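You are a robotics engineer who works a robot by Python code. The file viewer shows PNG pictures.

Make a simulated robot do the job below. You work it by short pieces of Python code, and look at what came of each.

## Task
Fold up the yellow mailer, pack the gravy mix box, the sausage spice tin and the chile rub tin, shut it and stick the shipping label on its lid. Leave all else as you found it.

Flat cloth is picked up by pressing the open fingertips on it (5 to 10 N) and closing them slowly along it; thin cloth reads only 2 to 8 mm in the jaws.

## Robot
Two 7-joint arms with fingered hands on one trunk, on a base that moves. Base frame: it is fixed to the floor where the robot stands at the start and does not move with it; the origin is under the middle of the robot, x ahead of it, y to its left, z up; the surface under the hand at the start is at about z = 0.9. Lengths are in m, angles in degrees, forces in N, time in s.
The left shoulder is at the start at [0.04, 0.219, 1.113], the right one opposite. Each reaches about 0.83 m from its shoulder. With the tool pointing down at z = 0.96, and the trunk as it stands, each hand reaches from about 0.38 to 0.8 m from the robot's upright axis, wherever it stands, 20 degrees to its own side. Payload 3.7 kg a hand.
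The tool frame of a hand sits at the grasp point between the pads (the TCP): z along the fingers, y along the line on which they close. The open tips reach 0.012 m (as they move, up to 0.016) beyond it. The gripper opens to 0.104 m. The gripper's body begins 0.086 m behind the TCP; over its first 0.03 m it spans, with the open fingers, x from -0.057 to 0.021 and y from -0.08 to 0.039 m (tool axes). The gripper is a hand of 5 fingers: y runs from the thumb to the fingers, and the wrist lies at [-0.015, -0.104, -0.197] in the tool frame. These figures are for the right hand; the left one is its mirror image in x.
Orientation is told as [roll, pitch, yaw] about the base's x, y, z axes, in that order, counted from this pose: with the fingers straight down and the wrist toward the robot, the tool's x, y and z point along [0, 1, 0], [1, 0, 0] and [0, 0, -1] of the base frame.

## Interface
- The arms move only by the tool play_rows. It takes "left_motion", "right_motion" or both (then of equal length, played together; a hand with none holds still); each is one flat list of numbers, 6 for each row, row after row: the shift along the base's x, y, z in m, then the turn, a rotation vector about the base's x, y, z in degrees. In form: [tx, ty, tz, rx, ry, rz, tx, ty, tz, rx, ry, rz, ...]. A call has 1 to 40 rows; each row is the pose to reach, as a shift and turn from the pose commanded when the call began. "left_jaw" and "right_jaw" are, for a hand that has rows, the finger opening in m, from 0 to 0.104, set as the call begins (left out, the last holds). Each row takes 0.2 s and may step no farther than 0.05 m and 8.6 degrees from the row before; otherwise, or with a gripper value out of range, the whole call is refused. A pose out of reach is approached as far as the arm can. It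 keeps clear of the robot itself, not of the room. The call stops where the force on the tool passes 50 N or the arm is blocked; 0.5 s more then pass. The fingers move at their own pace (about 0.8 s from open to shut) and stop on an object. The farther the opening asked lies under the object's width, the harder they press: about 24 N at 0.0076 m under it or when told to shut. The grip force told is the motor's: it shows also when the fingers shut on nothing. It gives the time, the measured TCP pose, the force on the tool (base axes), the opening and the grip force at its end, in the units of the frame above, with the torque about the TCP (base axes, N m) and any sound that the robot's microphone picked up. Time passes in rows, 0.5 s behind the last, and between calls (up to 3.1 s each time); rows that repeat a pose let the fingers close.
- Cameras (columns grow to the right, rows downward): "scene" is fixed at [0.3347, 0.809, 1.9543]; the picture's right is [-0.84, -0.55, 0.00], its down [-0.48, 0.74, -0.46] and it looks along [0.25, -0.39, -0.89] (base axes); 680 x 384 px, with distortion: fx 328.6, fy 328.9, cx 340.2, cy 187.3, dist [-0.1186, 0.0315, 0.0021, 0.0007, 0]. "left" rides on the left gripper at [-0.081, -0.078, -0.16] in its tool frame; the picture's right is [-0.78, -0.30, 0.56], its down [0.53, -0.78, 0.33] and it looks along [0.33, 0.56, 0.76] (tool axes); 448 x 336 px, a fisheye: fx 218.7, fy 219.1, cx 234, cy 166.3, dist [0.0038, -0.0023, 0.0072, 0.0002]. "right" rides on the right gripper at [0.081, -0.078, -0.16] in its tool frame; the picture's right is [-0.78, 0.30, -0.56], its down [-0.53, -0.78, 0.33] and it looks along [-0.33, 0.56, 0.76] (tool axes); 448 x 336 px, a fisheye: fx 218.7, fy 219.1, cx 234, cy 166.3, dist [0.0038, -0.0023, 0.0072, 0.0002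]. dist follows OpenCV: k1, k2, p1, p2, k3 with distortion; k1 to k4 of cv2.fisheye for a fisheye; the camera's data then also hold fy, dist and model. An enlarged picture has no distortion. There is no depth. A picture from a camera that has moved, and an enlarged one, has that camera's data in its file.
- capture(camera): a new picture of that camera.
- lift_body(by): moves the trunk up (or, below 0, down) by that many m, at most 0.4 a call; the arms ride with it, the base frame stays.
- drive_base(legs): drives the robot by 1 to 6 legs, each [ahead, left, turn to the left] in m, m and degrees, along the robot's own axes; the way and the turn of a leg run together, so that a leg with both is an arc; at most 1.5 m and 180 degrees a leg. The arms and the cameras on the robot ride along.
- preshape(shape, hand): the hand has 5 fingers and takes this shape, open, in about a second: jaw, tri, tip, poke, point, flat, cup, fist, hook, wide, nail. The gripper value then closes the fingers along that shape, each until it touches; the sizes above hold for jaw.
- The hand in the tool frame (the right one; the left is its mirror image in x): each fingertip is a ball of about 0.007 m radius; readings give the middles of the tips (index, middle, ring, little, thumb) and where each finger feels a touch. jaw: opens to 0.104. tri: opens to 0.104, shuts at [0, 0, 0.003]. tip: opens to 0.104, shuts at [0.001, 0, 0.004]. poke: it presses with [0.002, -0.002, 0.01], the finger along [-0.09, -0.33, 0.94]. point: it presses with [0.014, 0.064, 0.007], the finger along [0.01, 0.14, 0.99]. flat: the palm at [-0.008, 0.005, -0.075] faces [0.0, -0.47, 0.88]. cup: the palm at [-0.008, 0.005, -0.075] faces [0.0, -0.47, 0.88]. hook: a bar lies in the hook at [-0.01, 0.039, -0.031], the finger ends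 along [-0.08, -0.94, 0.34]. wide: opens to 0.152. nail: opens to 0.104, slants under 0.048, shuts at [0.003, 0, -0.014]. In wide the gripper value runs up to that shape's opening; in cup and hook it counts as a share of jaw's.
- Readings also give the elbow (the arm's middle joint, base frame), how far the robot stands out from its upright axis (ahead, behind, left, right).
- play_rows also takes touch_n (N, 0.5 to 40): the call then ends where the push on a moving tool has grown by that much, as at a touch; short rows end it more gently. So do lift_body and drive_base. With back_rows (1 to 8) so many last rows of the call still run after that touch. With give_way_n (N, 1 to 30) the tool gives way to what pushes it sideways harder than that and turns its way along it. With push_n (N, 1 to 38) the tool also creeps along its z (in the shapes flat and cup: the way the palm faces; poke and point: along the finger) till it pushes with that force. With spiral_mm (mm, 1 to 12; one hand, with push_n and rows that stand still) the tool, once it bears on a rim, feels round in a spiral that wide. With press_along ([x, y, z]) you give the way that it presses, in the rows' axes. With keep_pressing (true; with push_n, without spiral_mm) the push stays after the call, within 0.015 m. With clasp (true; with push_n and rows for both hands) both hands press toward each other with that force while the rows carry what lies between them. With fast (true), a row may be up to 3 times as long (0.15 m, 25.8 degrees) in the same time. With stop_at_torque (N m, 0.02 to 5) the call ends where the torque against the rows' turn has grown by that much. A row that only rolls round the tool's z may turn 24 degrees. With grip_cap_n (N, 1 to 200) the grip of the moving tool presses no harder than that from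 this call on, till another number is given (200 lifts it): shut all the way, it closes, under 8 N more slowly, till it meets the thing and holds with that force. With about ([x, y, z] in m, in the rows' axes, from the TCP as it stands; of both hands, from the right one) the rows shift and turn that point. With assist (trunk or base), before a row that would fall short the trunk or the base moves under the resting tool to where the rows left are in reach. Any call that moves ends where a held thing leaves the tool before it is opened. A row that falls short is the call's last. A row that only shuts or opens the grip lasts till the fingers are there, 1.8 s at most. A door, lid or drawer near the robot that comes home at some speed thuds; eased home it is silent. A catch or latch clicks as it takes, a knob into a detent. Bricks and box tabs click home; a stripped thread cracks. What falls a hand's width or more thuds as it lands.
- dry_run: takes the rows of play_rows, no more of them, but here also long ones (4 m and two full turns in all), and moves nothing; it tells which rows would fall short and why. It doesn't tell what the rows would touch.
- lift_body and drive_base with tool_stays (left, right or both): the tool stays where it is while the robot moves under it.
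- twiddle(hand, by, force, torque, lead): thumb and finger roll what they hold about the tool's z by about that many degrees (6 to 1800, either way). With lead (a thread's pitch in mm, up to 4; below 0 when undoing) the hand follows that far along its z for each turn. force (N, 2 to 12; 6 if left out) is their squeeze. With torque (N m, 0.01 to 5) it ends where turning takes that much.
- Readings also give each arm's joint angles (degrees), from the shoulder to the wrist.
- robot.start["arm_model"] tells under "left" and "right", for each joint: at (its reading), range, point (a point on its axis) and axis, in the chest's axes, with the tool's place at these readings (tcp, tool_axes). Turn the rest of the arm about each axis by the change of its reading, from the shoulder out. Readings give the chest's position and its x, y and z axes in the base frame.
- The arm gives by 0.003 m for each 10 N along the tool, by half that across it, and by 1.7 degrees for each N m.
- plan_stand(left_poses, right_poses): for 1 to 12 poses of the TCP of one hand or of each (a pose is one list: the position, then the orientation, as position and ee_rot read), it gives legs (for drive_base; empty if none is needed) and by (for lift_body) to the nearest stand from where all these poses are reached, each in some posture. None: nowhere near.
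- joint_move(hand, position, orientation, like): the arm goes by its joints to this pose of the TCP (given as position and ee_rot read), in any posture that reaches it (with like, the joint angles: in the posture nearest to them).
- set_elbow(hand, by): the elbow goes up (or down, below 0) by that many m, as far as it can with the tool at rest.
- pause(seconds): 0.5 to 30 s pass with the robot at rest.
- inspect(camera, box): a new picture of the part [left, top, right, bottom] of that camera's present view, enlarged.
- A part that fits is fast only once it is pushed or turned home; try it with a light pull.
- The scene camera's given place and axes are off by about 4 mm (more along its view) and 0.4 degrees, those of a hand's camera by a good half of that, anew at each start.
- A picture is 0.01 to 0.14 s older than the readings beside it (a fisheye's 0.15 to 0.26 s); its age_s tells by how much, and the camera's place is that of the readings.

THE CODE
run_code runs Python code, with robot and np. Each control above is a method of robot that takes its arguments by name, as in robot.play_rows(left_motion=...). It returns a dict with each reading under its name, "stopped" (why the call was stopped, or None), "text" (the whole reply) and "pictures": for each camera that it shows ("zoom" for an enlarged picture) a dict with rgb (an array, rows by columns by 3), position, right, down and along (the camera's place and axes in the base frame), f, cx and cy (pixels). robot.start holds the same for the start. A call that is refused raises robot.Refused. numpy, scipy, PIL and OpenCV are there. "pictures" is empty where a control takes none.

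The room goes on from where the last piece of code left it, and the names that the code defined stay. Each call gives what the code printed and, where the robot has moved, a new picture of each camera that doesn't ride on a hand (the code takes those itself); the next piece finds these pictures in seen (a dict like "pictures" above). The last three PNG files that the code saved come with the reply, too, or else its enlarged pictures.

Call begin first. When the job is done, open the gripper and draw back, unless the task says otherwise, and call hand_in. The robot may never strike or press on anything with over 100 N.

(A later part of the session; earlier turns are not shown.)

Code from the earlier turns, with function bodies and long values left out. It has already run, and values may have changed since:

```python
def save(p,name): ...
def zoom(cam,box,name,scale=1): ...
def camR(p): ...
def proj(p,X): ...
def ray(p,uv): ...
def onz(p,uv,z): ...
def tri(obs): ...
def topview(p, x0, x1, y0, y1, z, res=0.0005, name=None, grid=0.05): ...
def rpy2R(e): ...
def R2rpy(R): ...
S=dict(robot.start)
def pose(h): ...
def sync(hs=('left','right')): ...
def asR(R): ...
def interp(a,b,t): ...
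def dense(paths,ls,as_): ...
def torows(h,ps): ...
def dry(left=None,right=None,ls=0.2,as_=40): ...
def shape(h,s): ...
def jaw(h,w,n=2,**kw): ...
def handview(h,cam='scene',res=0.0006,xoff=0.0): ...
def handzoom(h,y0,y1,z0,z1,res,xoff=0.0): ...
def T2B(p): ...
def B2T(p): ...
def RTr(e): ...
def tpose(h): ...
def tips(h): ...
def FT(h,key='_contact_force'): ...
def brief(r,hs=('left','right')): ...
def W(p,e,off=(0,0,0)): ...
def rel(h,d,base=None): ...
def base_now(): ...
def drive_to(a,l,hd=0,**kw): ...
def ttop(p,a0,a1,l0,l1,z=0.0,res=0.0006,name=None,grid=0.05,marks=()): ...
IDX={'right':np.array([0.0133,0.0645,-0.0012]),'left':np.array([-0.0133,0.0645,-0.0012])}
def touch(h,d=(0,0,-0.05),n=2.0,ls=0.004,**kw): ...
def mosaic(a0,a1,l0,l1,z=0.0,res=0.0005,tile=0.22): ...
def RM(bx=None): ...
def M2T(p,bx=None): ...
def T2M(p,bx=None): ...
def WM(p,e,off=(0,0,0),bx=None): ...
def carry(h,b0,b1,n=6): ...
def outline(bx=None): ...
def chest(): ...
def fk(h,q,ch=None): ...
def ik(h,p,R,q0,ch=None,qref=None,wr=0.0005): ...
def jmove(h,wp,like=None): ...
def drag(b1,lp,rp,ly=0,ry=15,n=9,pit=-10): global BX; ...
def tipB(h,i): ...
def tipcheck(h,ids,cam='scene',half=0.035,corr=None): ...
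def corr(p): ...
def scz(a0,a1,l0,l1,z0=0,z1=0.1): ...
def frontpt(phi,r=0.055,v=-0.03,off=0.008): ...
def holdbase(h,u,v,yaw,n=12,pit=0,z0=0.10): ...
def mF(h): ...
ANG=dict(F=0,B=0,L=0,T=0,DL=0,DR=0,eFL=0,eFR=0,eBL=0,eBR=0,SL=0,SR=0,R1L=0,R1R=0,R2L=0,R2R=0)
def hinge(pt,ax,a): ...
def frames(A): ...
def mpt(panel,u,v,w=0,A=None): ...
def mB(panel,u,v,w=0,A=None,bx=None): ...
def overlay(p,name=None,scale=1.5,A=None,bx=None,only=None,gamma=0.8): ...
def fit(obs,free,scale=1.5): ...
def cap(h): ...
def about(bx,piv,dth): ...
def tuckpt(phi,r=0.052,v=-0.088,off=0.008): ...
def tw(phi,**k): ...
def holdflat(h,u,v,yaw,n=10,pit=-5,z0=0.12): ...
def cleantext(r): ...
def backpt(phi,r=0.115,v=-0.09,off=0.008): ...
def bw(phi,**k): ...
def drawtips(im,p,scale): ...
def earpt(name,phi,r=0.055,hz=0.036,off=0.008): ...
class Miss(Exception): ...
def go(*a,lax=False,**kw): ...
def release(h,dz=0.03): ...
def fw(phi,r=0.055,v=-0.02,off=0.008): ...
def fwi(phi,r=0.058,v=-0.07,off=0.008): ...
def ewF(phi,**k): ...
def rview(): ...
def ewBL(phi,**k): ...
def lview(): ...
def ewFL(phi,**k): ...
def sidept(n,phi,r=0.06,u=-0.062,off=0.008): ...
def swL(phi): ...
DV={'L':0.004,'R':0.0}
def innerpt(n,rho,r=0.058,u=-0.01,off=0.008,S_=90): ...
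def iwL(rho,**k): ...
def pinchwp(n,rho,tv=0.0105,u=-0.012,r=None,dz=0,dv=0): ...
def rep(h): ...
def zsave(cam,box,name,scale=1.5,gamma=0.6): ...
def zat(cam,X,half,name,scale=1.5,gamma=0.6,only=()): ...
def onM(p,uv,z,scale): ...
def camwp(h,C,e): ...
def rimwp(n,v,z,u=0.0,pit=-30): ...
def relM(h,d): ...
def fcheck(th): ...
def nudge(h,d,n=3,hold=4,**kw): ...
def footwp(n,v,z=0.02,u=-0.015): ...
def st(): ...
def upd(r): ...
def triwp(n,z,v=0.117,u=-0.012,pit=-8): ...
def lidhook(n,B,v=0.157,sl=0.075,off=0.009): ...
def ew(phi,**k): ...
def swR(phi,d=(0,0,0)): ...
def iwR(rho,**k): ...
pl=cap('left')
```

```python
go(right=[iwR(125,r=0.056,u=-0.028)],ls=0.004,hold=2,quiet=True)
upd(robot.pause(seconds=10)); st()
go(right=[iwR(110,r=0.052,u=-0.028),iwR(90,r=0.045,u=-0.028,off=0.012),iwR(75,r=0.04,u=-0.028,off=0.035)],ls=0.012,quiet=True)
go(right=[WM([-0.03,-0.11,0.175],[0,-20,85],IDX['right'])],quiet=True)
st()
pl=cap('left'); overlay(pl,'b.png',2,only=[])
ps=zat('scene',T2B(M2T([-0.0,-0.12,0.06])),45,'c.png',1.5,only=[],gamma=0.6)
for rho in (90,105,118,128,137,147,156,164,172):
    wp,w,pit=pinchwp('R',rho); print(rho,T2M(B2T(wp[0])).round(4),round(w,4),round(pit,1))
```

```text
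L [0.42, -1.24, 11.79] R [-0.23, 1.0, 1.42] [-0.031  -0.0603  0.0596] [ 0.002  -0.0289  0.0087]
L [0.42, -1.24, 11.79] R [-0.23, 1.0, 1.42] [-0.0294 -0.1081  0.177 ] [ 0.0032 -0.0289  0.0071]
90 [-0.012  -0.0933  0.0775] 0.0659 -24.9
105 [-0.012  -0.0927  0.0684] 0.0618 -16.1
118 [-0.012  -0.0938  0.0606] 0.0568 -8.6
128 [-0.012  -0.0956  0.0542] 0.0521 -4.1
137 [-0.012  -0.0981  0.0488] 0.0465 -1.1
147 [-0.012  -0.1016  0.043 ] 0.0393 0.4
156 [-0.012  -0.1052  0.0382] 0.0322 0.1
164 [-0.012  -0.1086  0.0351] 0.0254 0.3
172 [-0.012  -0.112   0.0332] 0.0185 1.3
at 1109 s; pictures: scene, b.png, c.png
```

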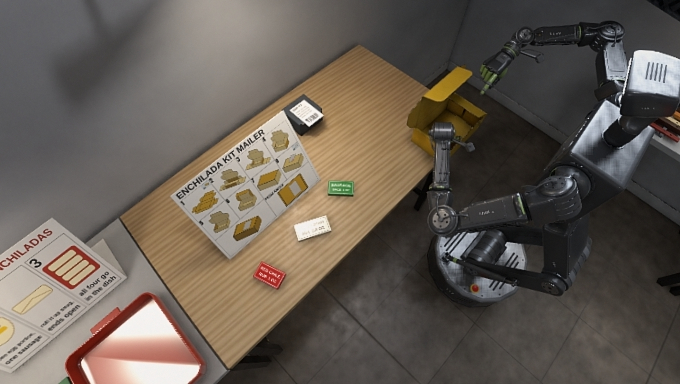

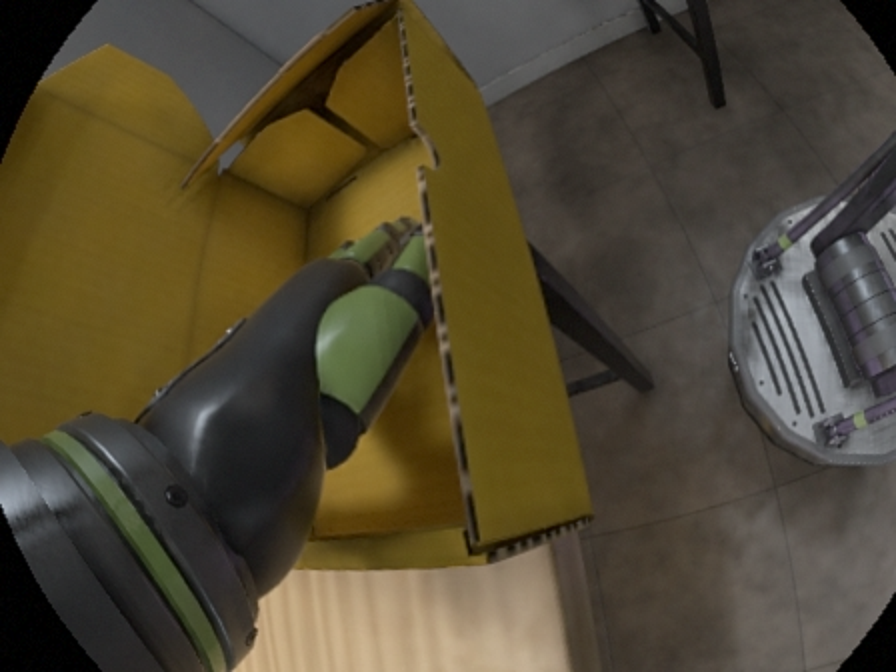

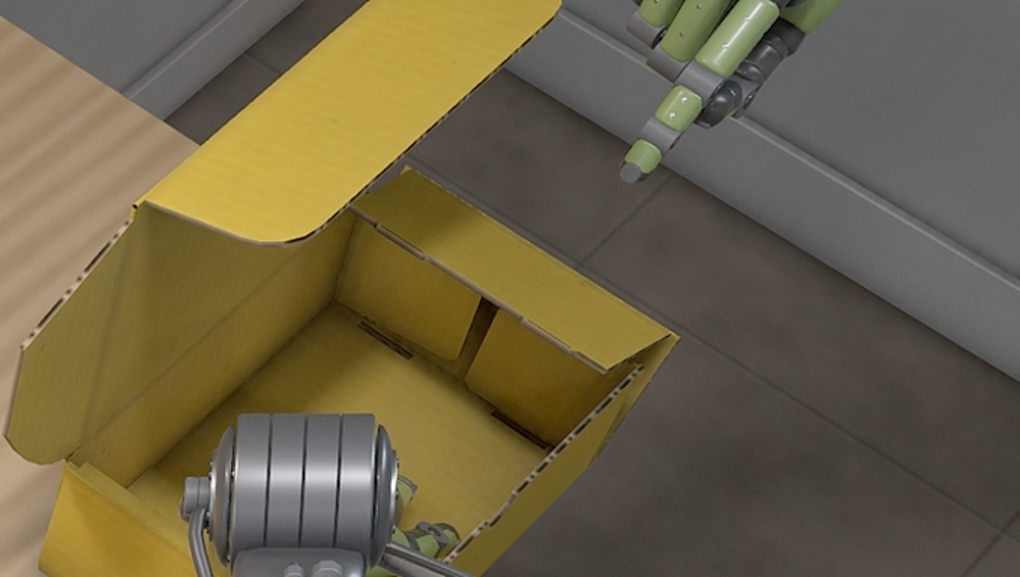

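```python
ANG.update(SR=72,R1R=40,R2R=40)
obs=[(ps,'SR',0.078,-0.1973,(406,167)),(ps,'SR',-0.078,-0.1973,(679,336)),(ps,'R2R',0.071,-0.2783,(349,207)),(ps,'R2R',-0.071,-0.2783,(607,369))]
fit(obs,['SR','R2R'])
print(mpt('SR',0,-0.1973),mpt('R2R',0,-0.2783),mpt('R2R',0,-0.26))
shape('right','jaw')
p0=pinchwp('R',90,dz=0.075,dv=0.035)[0]
dry(right=[p0,pinchwp('R',90,dz=0.02,dv=0.02)[0]]+[pinchwp('R',r)[0] for r in (90,105,128,147,172)])
print(S['right_joint angles'])
```

```text
{'SR': 70.835, 'R2R': 48.6494} res mm [0.5, 1.8, -0.4, 2.3, 2.9, 1.1, 1.4, 1.5]
[ 0.         -0.14524242  0.07440474] [ 0.         -0.07344598  0.10688121] [ 0.         -0.09058534  0.10046775]
every row is in reach
right fingertips at the last pose, as now bent (base frame): [[0.38, -0.136, 0.929], [0.397, -0.143, 0.928], [0.412, -0.151, 0.931], [0.427, -0.154, 0.949], [0.36, -0.252, 0.933]]
[110.9, 59.9, -116.3, 103.9, -27.7, 46.5, 108.6]
at 1110 s; pictures: scene
```

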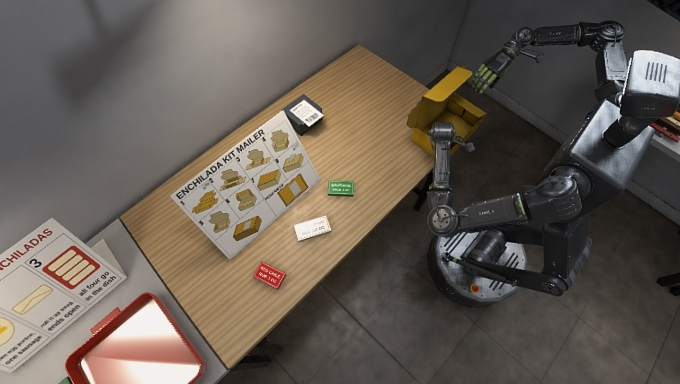

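```python
wp,w,pit=pinchwp('R',90,dz=0.075,dv=0.036)
go(right=[wp],right_jaw=0.068,grip_cap_n=10,hold=2,quiet=True)
go(right=[pinchwp('R',90,dz=0.022,dv=0.036)[0],pinchwp('R',90,dz=0.004,dv=0.026)[0],pinchwp('R',90,dz=0.0,dv=0.012)[0],pinchwp('R',90)[0]],ls=0.006,hold=3,quiet=True); st()
def pstep(n,rho,**k):
    h='left' if n=='L' else 'right'
    wp,w,pit=pinchwp(n,rho,**k)
    r=go(**{h:[wp],h+'_jaw':w},ls=0.003,as_=3,hold=3,quiet=True,lax=True)
    print(rho,'w',round(w,4),S[h+'_opening'] if h+'_opening' in S else '',end=' '); brief(r,[h]); st(); return r
for rho in (105,118,128):
    pstep('R',rho)
pl=cap('left'); overlay(pl,'b.png',2,only=[])
ps=zat('scene',T2B(M2T([-0.0,-0.12,0.06])),45,'c.png',1.5,only=[],gamma=0.6)
```

```text
L [-0.24, 0.33, 11.57] R [0.12, -0.83, 0.59] [-0.0188 -0.0529  0.0925] [ 0.0017 -0.0295  0.0076]
105 w 0.0618  right p [0.0405, 0.0544, 0.0698] r [-0.0, -16.2, 88.2] F [-0.1, 0.1, 1.1] idx [0.036, 0.0881, 0.0755] w 0.0535 g 0.6
L [-0.28, -0.2, 11.92] R [-0.07, -1.17, 1.32] [-0.0171 -0.0576  0.0755] [ 0.0037 -0.0289  0.0074]
118 w 0.0568  right p [0.0406, 0.0529, 0.0631] r [0.1, -8.6, 88.3] F [0.8, -0.5, 1.0] idx [0.035, 0.0883, 0.0639] w 0.0562 g 0.0
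L [0.08, -0.71, 11.27] R [0.35, 0.11, 0.89] [-0.0181 -0.0574  0.0639] [ 0.0027 -0.0289  0.0082]
128 w 0.0521  right p [0.0399, 0.0511, 0.0568] r [0.1, -4.3, 88.3] F [-0.5, 1.0, 2.1] idx [0.0354, 0.0845, 0.0553] w 0.0521 g 0.0
L [-0.02, -0.15, 11.91] R [-0.03, 0.82, 1.79] [-0.0178 -0.0612  0.0553] [ 0.0029 -0.0289  0.0087]
at 1121 s; pictures: scene, b.png, c.png
```

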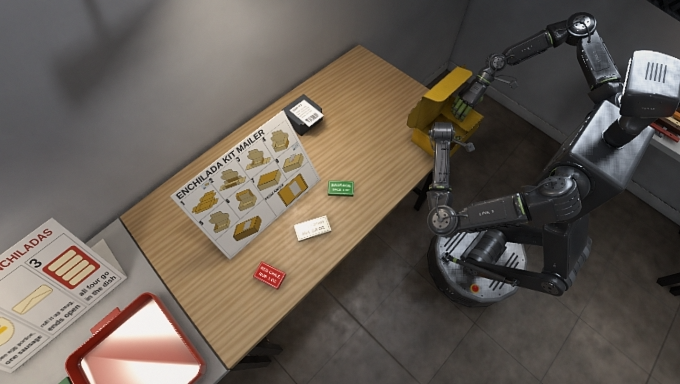

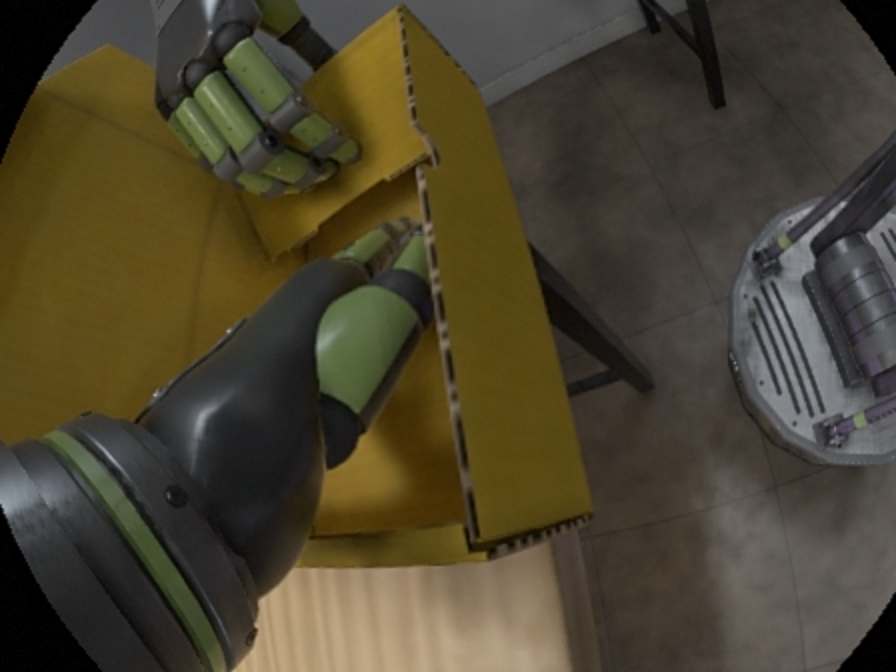

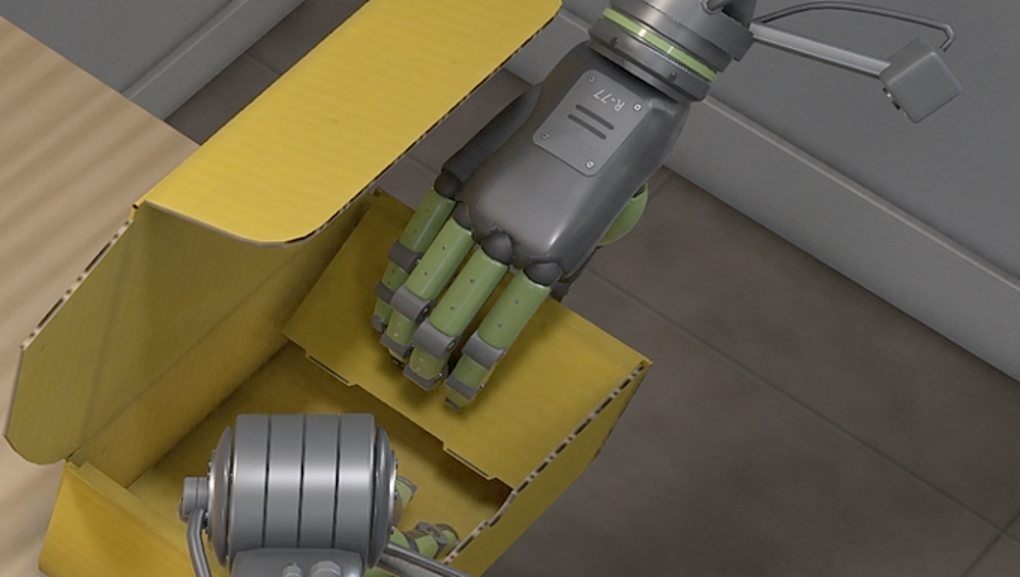

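```python
for rho in (137,147,156,164,172):
    pstep('R',rho)
    if np.linalg.norm(mF('right'))>12: break
pl=cap('left'); overlay(pl,'b.png',2,only=[])
pz=zat('left',T2B(M2T([0.03,-0.11,0.03])),70,'a.png',2,only=[])
ps=zat('scene',T2B(M2T([-0.0,-0.12,0.04])),35,'c.png',1.5,only=[],gamma=0.6)
```

```text
137 w 0.0465  right p [0.04, 0.0504, 0.0506] r [0.2, -1.3, 88.5] F [-2.1, 2.7, 1.0] idx [0.0342, 0.0806, 0.0467] w 0.0464 g 0.0
L [0.37, -0.85, 11.65] R [-0.38, 1.48, 1.51] [-0.019  -0.0651  0.0467] [ 0.0019 -0.029   0.0097]
147 w 0.0393  right p [0.0411, 0.0467, 0.0441] r [0.1, 0.3, 88.2] F [-0.0, 0.5, 1.2] idx [0.0362, 0.0718, 0.0402] w 0.0362 g 1.2
L [0.07, -1.19, 11.77] R [-0.83, 0.83, 1.67] [-0.017  -0.0739  0.0402] [ 0.0037 -0.0288  0.0085]
156 w 0.0322  right p [0.0389, 0.0439, 0.0397] r [0.1, 0.2, 88.2] F [-0.3, 1.0, 0.8] idx [0.0334, 0.0656, 0.0358] w 0.0287 g 1.2
L [-0.07, -0.07, 12.16] R [0.03, -0.05, 2.0] [-0.0199 -0.0801  0.0358] [ 0.0037 -0.0284  0.0082]
164 w 0.0254  right p [0.0397, 0.0395, 0.0378] r [0.1, 0.2, 88.2] F [0.3, 2.0, 1.8] idx [0.0337, 0.0601, 0.033] w 0.0246 g 1.0
L [-0.0, -0.94, 11.43] R [0.29, 1.21, 2.34] [-0.0196 -0.0856  0.033 ] [ 0.0022 -0.0288  0.0091]
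right p [0.0396, 0.0391, 0.0377] r [0.1, 0.2, 88.2] F [1.1, 3.1, 0.4] idx [0.0336, 0.0583, 0.0335] w 0.0242 g 9.9
STOPPED: stopped in row 2 (right hand): the held thing left the tool; the commanded pose is now the measured one
172 w 0.0185  right p [0.0396, 0.0391, 0.0377] r [0.1, 0.2, 88.2] F [1.1, 3.1, 0.4] idx [0.0336, 0.0583, 0.0335] w 0.0242 g 9.9
STOPPED: stopped in row 2 (right hand): the held thing left the tool; the commanded pose is now the measured one
L [-0.0, -0.94, 11.43] R [0.29, 1.21, 2.34] [-0.0197 -0.0874  0.0335] [ 0.0022 -0.0287  0.0092]
at 1128 s; pictures: scene, b.png, a.png, c.png
```

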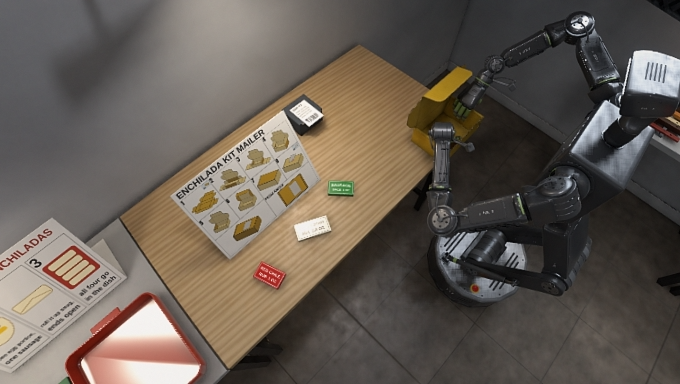

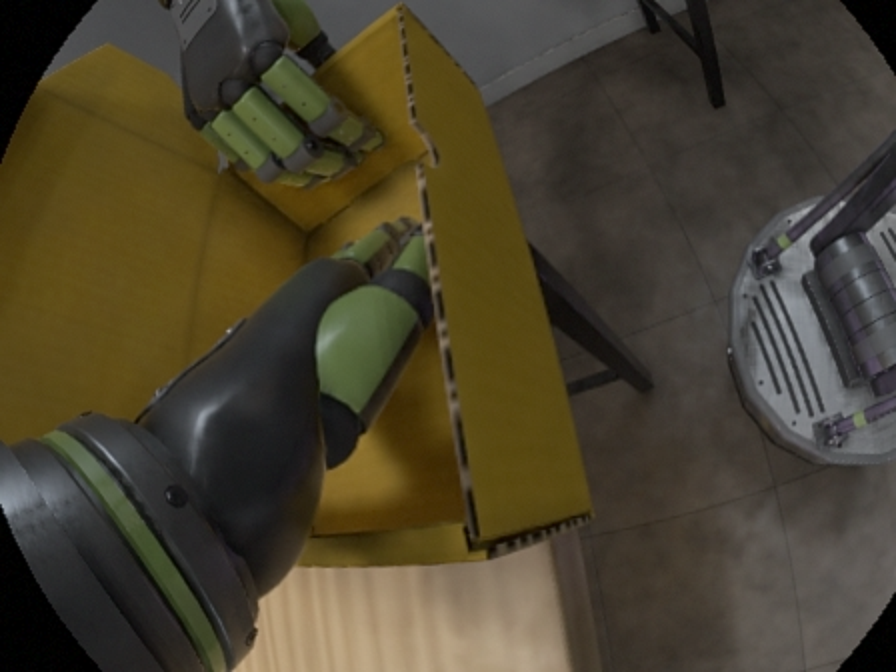

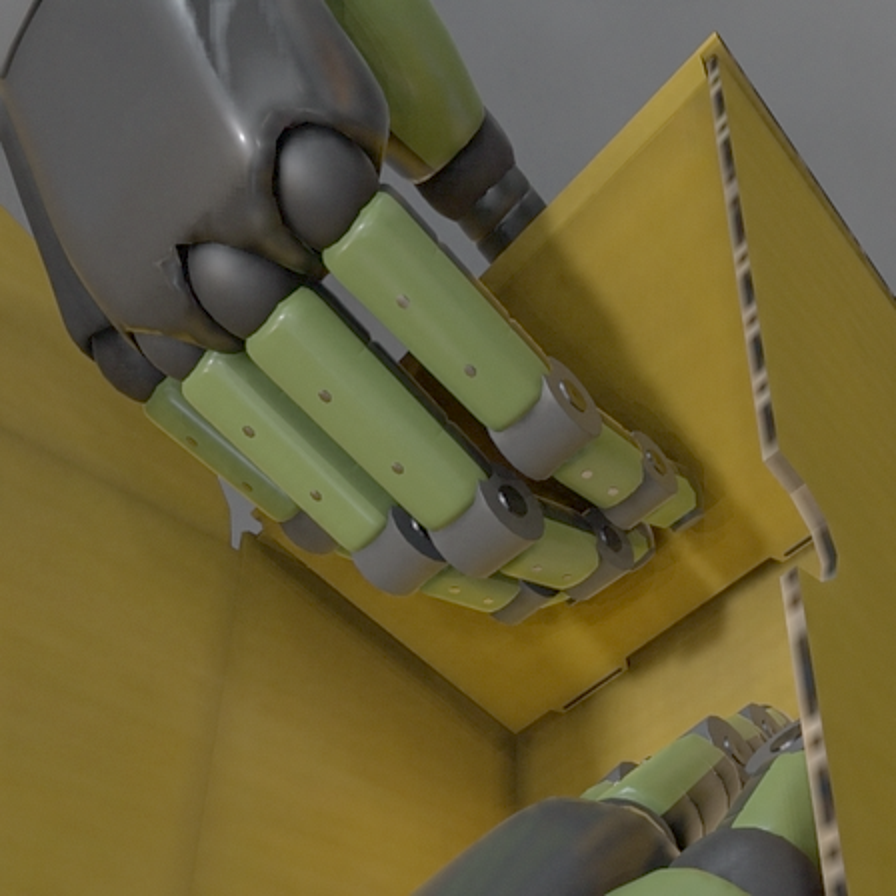

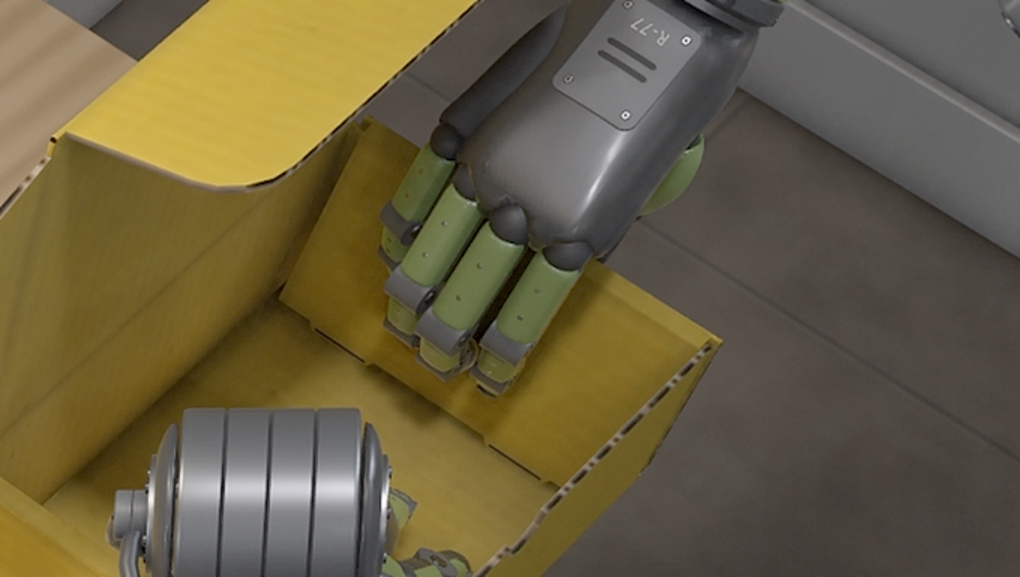

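```python
wp,w,pit=pinchwp('R',172)
r=go(right=[wp],right_jaw=0.012,ls=0.002,hold=6,lax=True); st()
pz=zat('left',T2B(M2T([0.03,-0.11,0.03])),70,'a.png',2,only=[])
ps=zat('scene',T2B(M2T([-0.0,-0.12,0.04])),35,'c.png',1.5,only=[],gamma=0.6)
print(T2M(tips('right')).round(4))
```

```text
left_touch: [-, [0.0096, 0.1071, -0.0145], -, -, -] | right_touch: [[0.0061, 0.0151, 0.0052], [-0.0111, 0.0151, 0.0049], -, [-0.0419, 0.011, -0.0108], [0.0009, -0.0084, 0.0024]]
right p [0.0402, 0.0384, 0.0368] r [-0.1, 1.0, 88.5] F [-2.6, 6.6, 6.3] idx [0.0342, 0.0575, 0.0324] w 0.0242 g 10.3
L [0.87, -2.12, 11.32] R [-2.15, 6.7, 6.46] [-0.0191 -0.0882  0.0324] [ 0.0022 -0.0284  0.0091]
[[-0.0191 -0.0882  0.0324]
 [-0.0016 -0.0882  0.0334]
 [ 0.0141 -0.0871  0.0354]
 [ 0.0293 -0.0926  0.0492]
 [-0.0152 -0.1227  0.0354]]
at 1131 s; pictures: scene, a.png, c.png
```

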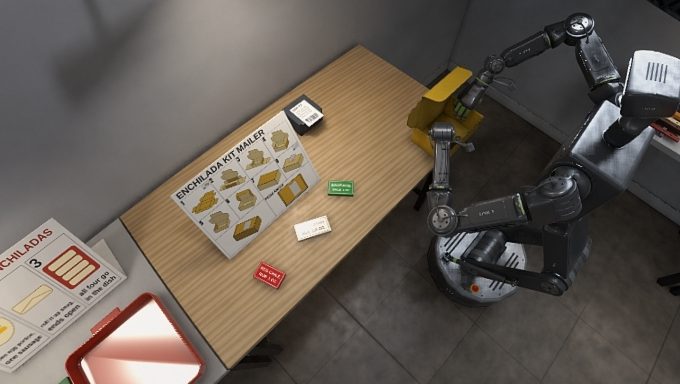

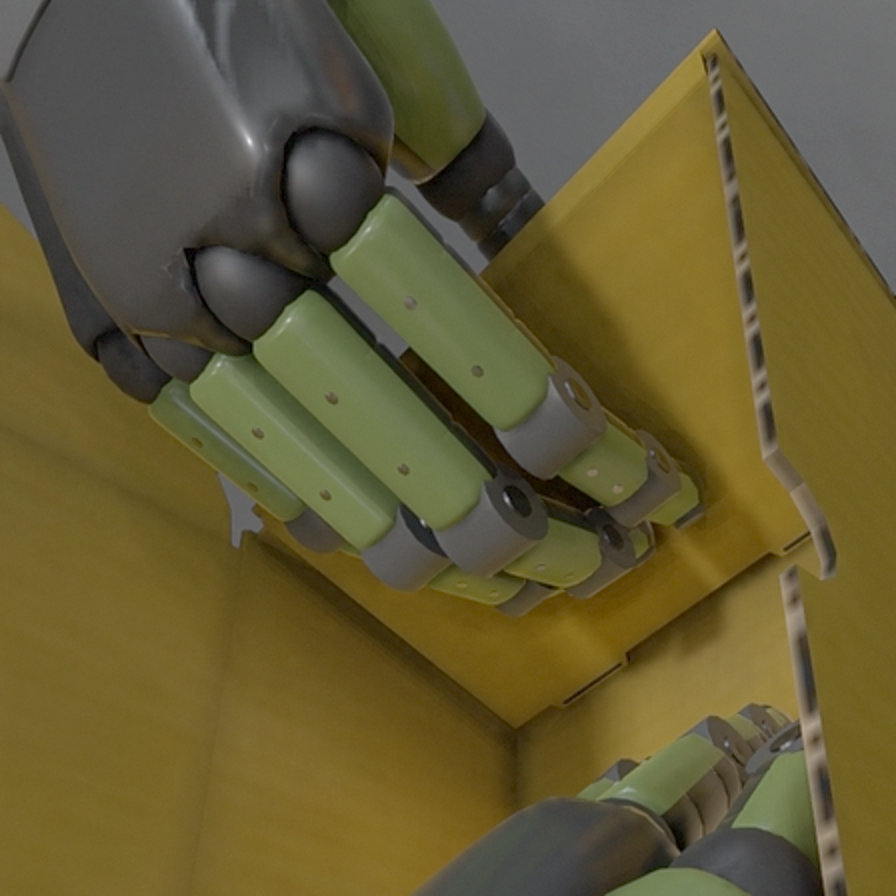

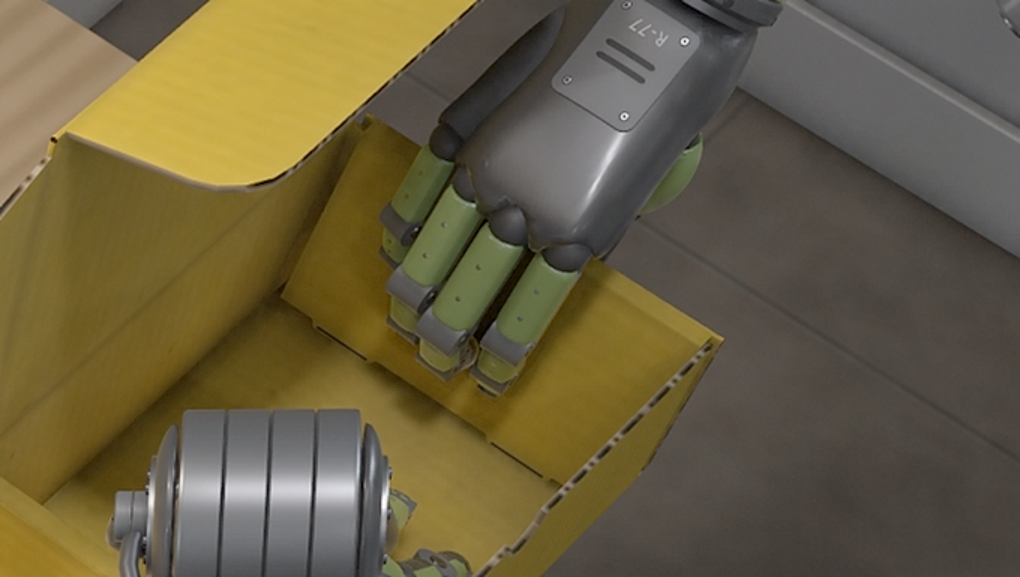

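```python
upd(robot.pause(seconds=10)); st()
wp,w,pit=pinchwp('R',137)
go(right=[wp],right_jaw=0.05,ls=0.003,hold=2,lax=True,quiet=True); st()
wp,w,pit=pinchwp('R',118,dv=0.012)
go(right=[wp],right_jaw=0.07,ls=0.004,hold=2,lax=True,quiet=True); st()
go(right=[triwp('R',0.14,v=0.117)],ls=0.012,quiet=True)
shape('right','tri')
pl=cap('left'); overlay(pl,'b.png',2,only=[])
ps=zat('scene',T2B(M2T([-0.0,-0.12,0.04])),35,'c.png',1.5,only=[],gamma=0.6)
```

```text
L [0.42, -2.13, 11.48] R [-2.65, 7.25, 6.49] [-0.0194 -0.0881  0.0322] [ 0.0021 -0.0289  0.0091]
L [0.69, -1.18, 11.4] R [-0.59, 0.05, -0.12] [-0.0162 -0.0672  0.0445] [ 0.0026 -0.0288  0.0093]
L [0.45, 0.03, 11.92] R [0.12, 0.15, 0.06] [-0.0161 -0.063   0.0625] [ 0.0029 -0.0283  0.0092]
at 1146 s; pictures: scene, b.png, c.png
```

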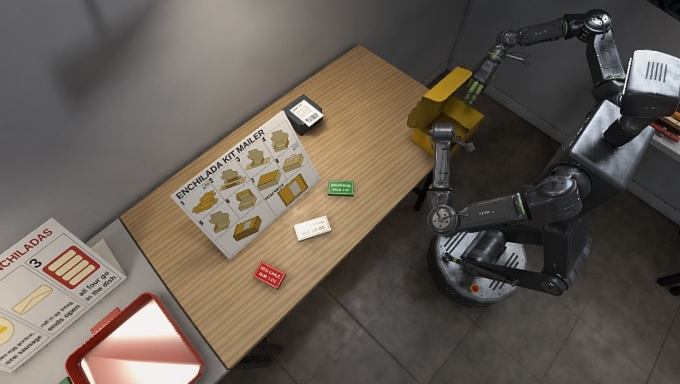

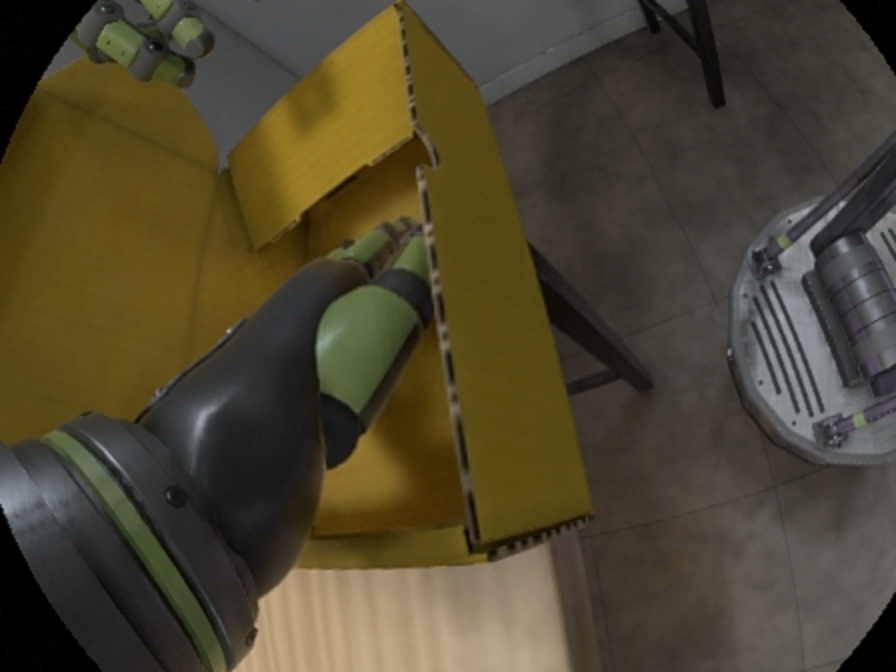

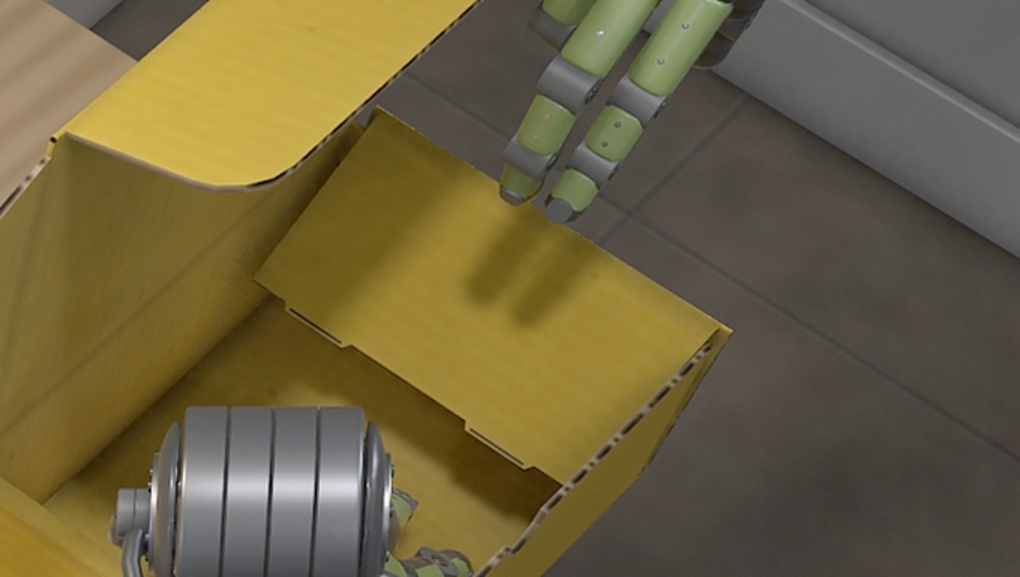

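```python
go(right=[triwp('R',0.11,v=0.118)],right_jaw=0.046,grip_cap_n=14,hold=3,quiet=True)
go(right=[triwp('R',0.07,v=0.118),triwp('R',0.055,v=0.112)],ls=0.004,hold=3,lax=True); st()
r=jaw('right',0.0,n=8,lax=True); st()
print(T2M(tips('right')).round(4))
pz=zat('left',T2B(M2T([0.03,-0.11,0.03])),70,'a.png',2,only=[])
ps=zat('scene',T2B(M2T([-0.0,-0.12,0.04])),35,'c.png',1.5,only=[],gamma=0.6)
```

```text
left_touch: [-, [0.011, 0.1056, -0.0151], -, -, -] | right_touch: [[0.0086, 0.0246, 0.0071], [-0.0083, 0.025, 0.0072], -, -, -]
right p [0.0421, 0.0333, 0.0574] r [0.1, -8.0, 90.2] F [-0.5, 1.0, 0.8] idx [0.034, 0.0635, 0.0575] w 0.0461 g 0.1
L [0.17, -0.02, 12.44] R [-0.32, 0.58, 1.24] [-0.0193 -0.0822  0.0575] [ 0.0021 -0.0288  0.0073]
    left_touch: [-, [0.0113, 0.1061, -0.0149], -, -, -] | right_touch: [[0.0082, 0.0174, 0.0039], [-0.0089, 0.0162, 0.0033], -, -, [0.0006, -0.001, 0.0014]]
right p [0.0413, 0.0293, 0.0558] r [0.2, -7.9, 90.1] F [-0.9, -4.7, -0.9] idx [0.0327, 0.0517, 0.0559] w 0.0223 g 13.8
L [-0.06, 0.5, 11.98] R [-0.07, -1.45, 0.26] [-0.0206 -0.094   0.0559] [ 0.002  -0.0293  0.007 ]
[[-0.0206 -0.094   0.0559]
 [-0.0028 -0.0939  0.0565]
 [ 0.0134 -0.1306  0.1197]
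 [ 0.025  -0.132   0.1245]
 [-0.0121 -0.122   0.054 ]]
at 1156 s; pictures: scene, a.png, c.png
```

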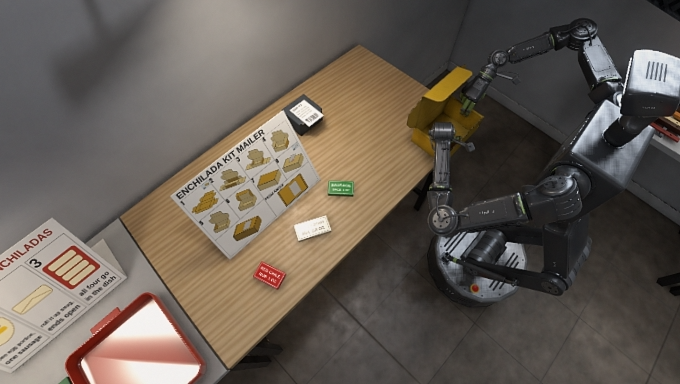

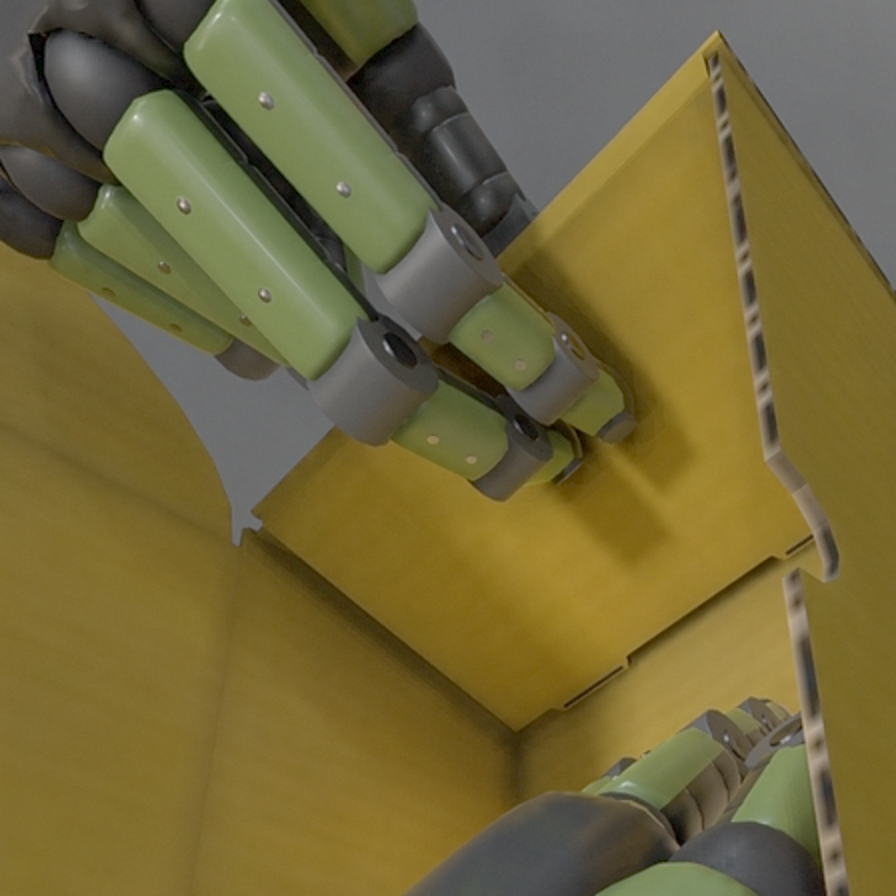

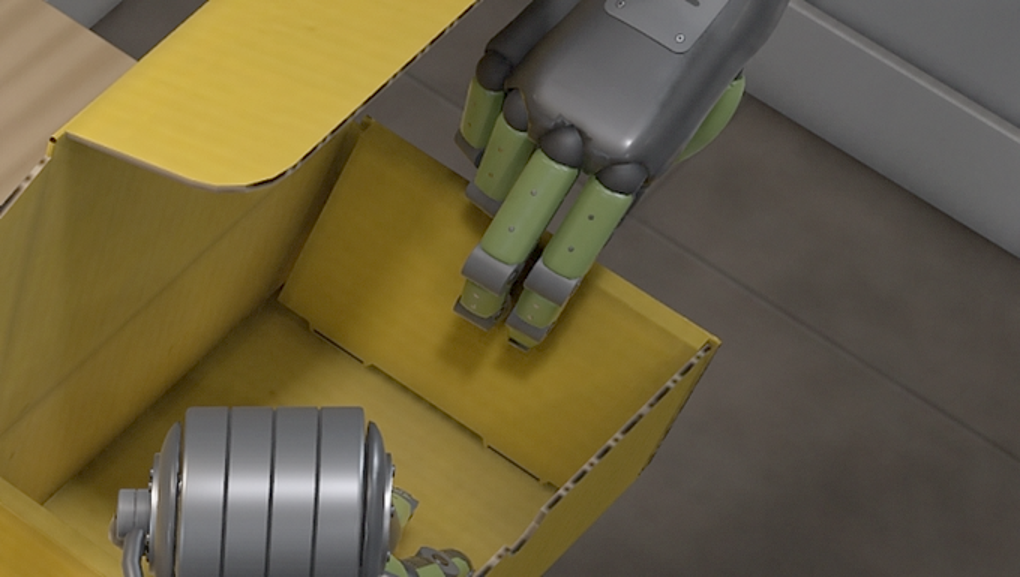

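```python
nudge('right',(0,-0.001,0),n=2,hold=2); st()
for i in range(6):
    r=nudge('right',(0,0,-0.003)); print(i,S['right_opening'],end=' '); st()
    if 'click' in r['text'] or r['stopped'] or np.linalg.norm(mF('right'))>26: break
print(T2M(tips('right')).round(4))
pz=zat('left',T2B(M2T([0.03,-0.11,0.03])),70,'a.png',2,only=[])
ps=zat('scene',T2B(M2T([-0.0,-0.12,0.04])),35,'c.png',1.5,only=[],gamma=0.6)
```

```text
L [-0.18, 0.62, 11.74] R [-0.32, -4.32, -0.16] [-0.0208 -0.094   0.0566] [ 0.0029 -0.0293  0.0092]
Traceback (most recent call last):
  File "code132", line 3, in <module>
    r=nudge('right',(0,0,-0.003)); print(i,S['right_opening'],end=' '); st()
                                           ~^^^^^^^^^^^^^^^^^
KeyError: 'right_opening'
at 1159 s; pictures: scene
```

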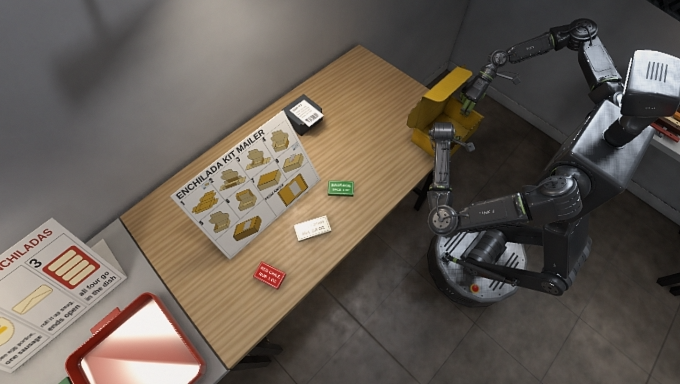

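```python
print([k for k in S if k.startswith('right')]); st()
wk=[k for k in S if k.startswith('right') and ('open' in k or 'jaw' in k or 'width' in k)]
for i in range(5):
    r=nudge('right',(0,0,-0.003)); print(i,[S[k] for k in wk],end=' '); st()
    if 'click' in r['text'] or r['stopped'] or np.linalg.norm(mF('right'))>26: break
print(T2M(tips('right')).round(4))
pz=zat('left',T2B(M2T([0.03,-0.11,0.03])),70,'a.png',2,only=[])
ps=zat('scene',T2B(M2T([-0.0,-0.12,0.04])),35,'c.png',1.5,only=[],gamma=0.6)
```

```text
['right_position', 'right_ee_rot', 'right_contact_force', 'right_torque', 'right_gripper_width', 'right_finger_force', 'right_shape', 'right_fingertips', 'right_joint angles', 'right_elbow', 'right_mean force', "right joints allow a turn about the tool's z of", 'right hand out of reach, approached as far as the arm can', 'right_still pressing with', 'right_touch']
L [0.31, 1.19, 11.89] R [-0.73, -5.04, 3.85] [-0.0195 -0.093   0.0569] [ 0.0035 -0.0296  0.0083]
0 [0.0199] L [0.21, 1.51, 11.74] R [-1.39, -5.39, 8.19] [-0.0193 -0.0929  0.0564] [ 0.0019 -0.0298  0.0097]
1 [0.0216] L [0.29, 0.92, 11.5] R [-1.69, -6.91, 13.53] [-0.0195 -0.0936  0.055 ] [ 0.0019 -0.0299  0.0079]
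2 [0.0198] L [0.33, 1.23, 11.74] R [-2.07, -7.77, 17.41] [-0.0187 -0.092   0.0549] [ 0.0016 -0.0302  0.0079]
3 [0.0198] L [0.69, 1.27, 11.28] R [-2.08, -8.36, 20.56] [-0.0193 -0.0934  0.0547] [ 0.0018 -0.03    0.0078]
4 [0.0197] L [0.72, 2.06, 11.65] R [-2.41, -8.58, 22.63] [-0.0188 -0.0911  0.0523] [ 0.0009 -0.0303  0.0082]
[[-0.0188 -0.0911  0.0523]
 [-0.0032 -0.0925  0.0539]
 [ 0.0143 -0.1277  0.1173]
 [ 0.0256 -0.1305  0.1214]
 [-0.0106 -0.1192  0.0499]]
at 1167 s; pictures: scene, a.png, c.png
```

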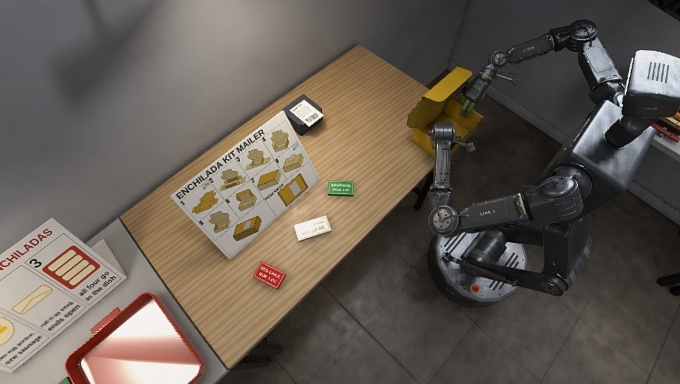

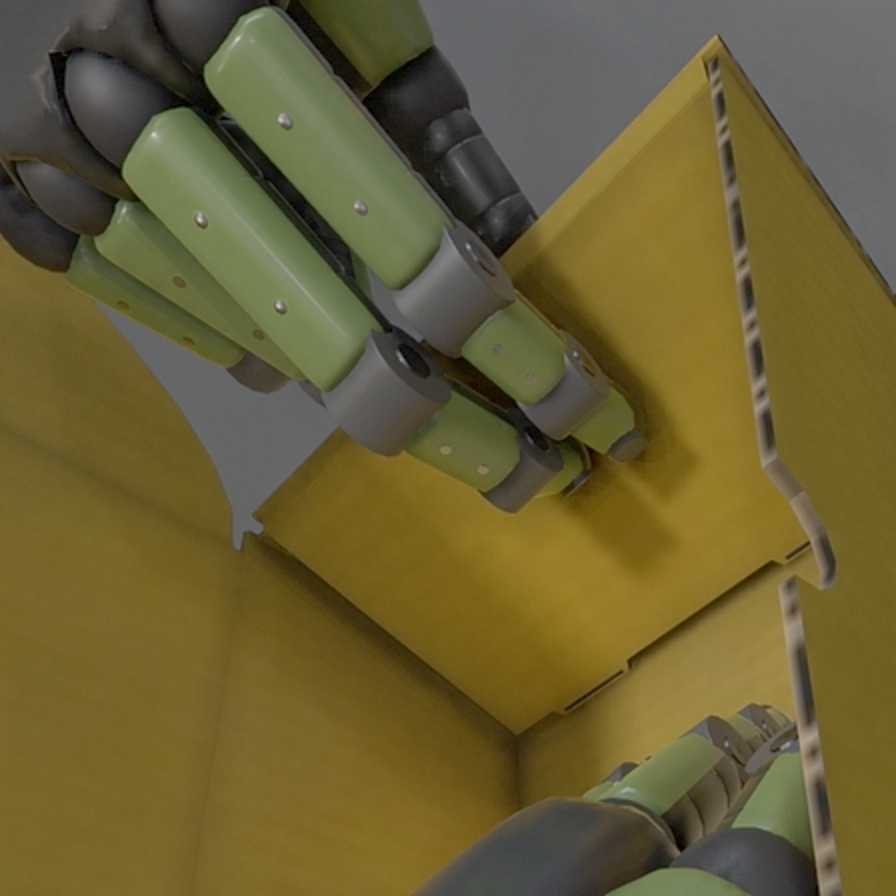

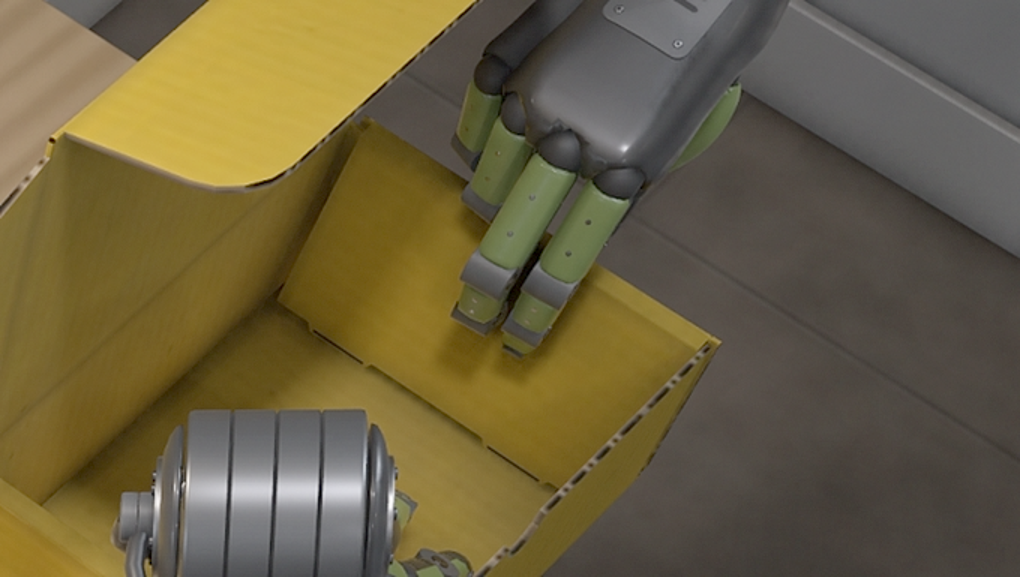

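```python
def zb(cam,box,name,scale=2,gamma=0.6):
    p=robot.inspect(camera=cam,box=[int(v) for v in box])['pictures']['zoom']
    if cam=='scene': p=corr(p)
    overlay(p,name,scale,only=[],gamma=gamma); return p
z1=zb('left',(140,85,190,125),'a.png',2)
z2=zb('left',(95,60,135,100),'b.png',2)
z3=zb('left',(180,0,220,40),'c.png',2)
nudge('right',(0,0,0.009)); st()
```

```text
L [-0.32, 2.01, 12.57] R [0.22, -6.14, 10.65] [-0.0182 -0.0922  0.0532] [ 0.0019 -0.0288  0.0078]
at 1169 s; pictures: scene, a.png, b.png, c.png
```

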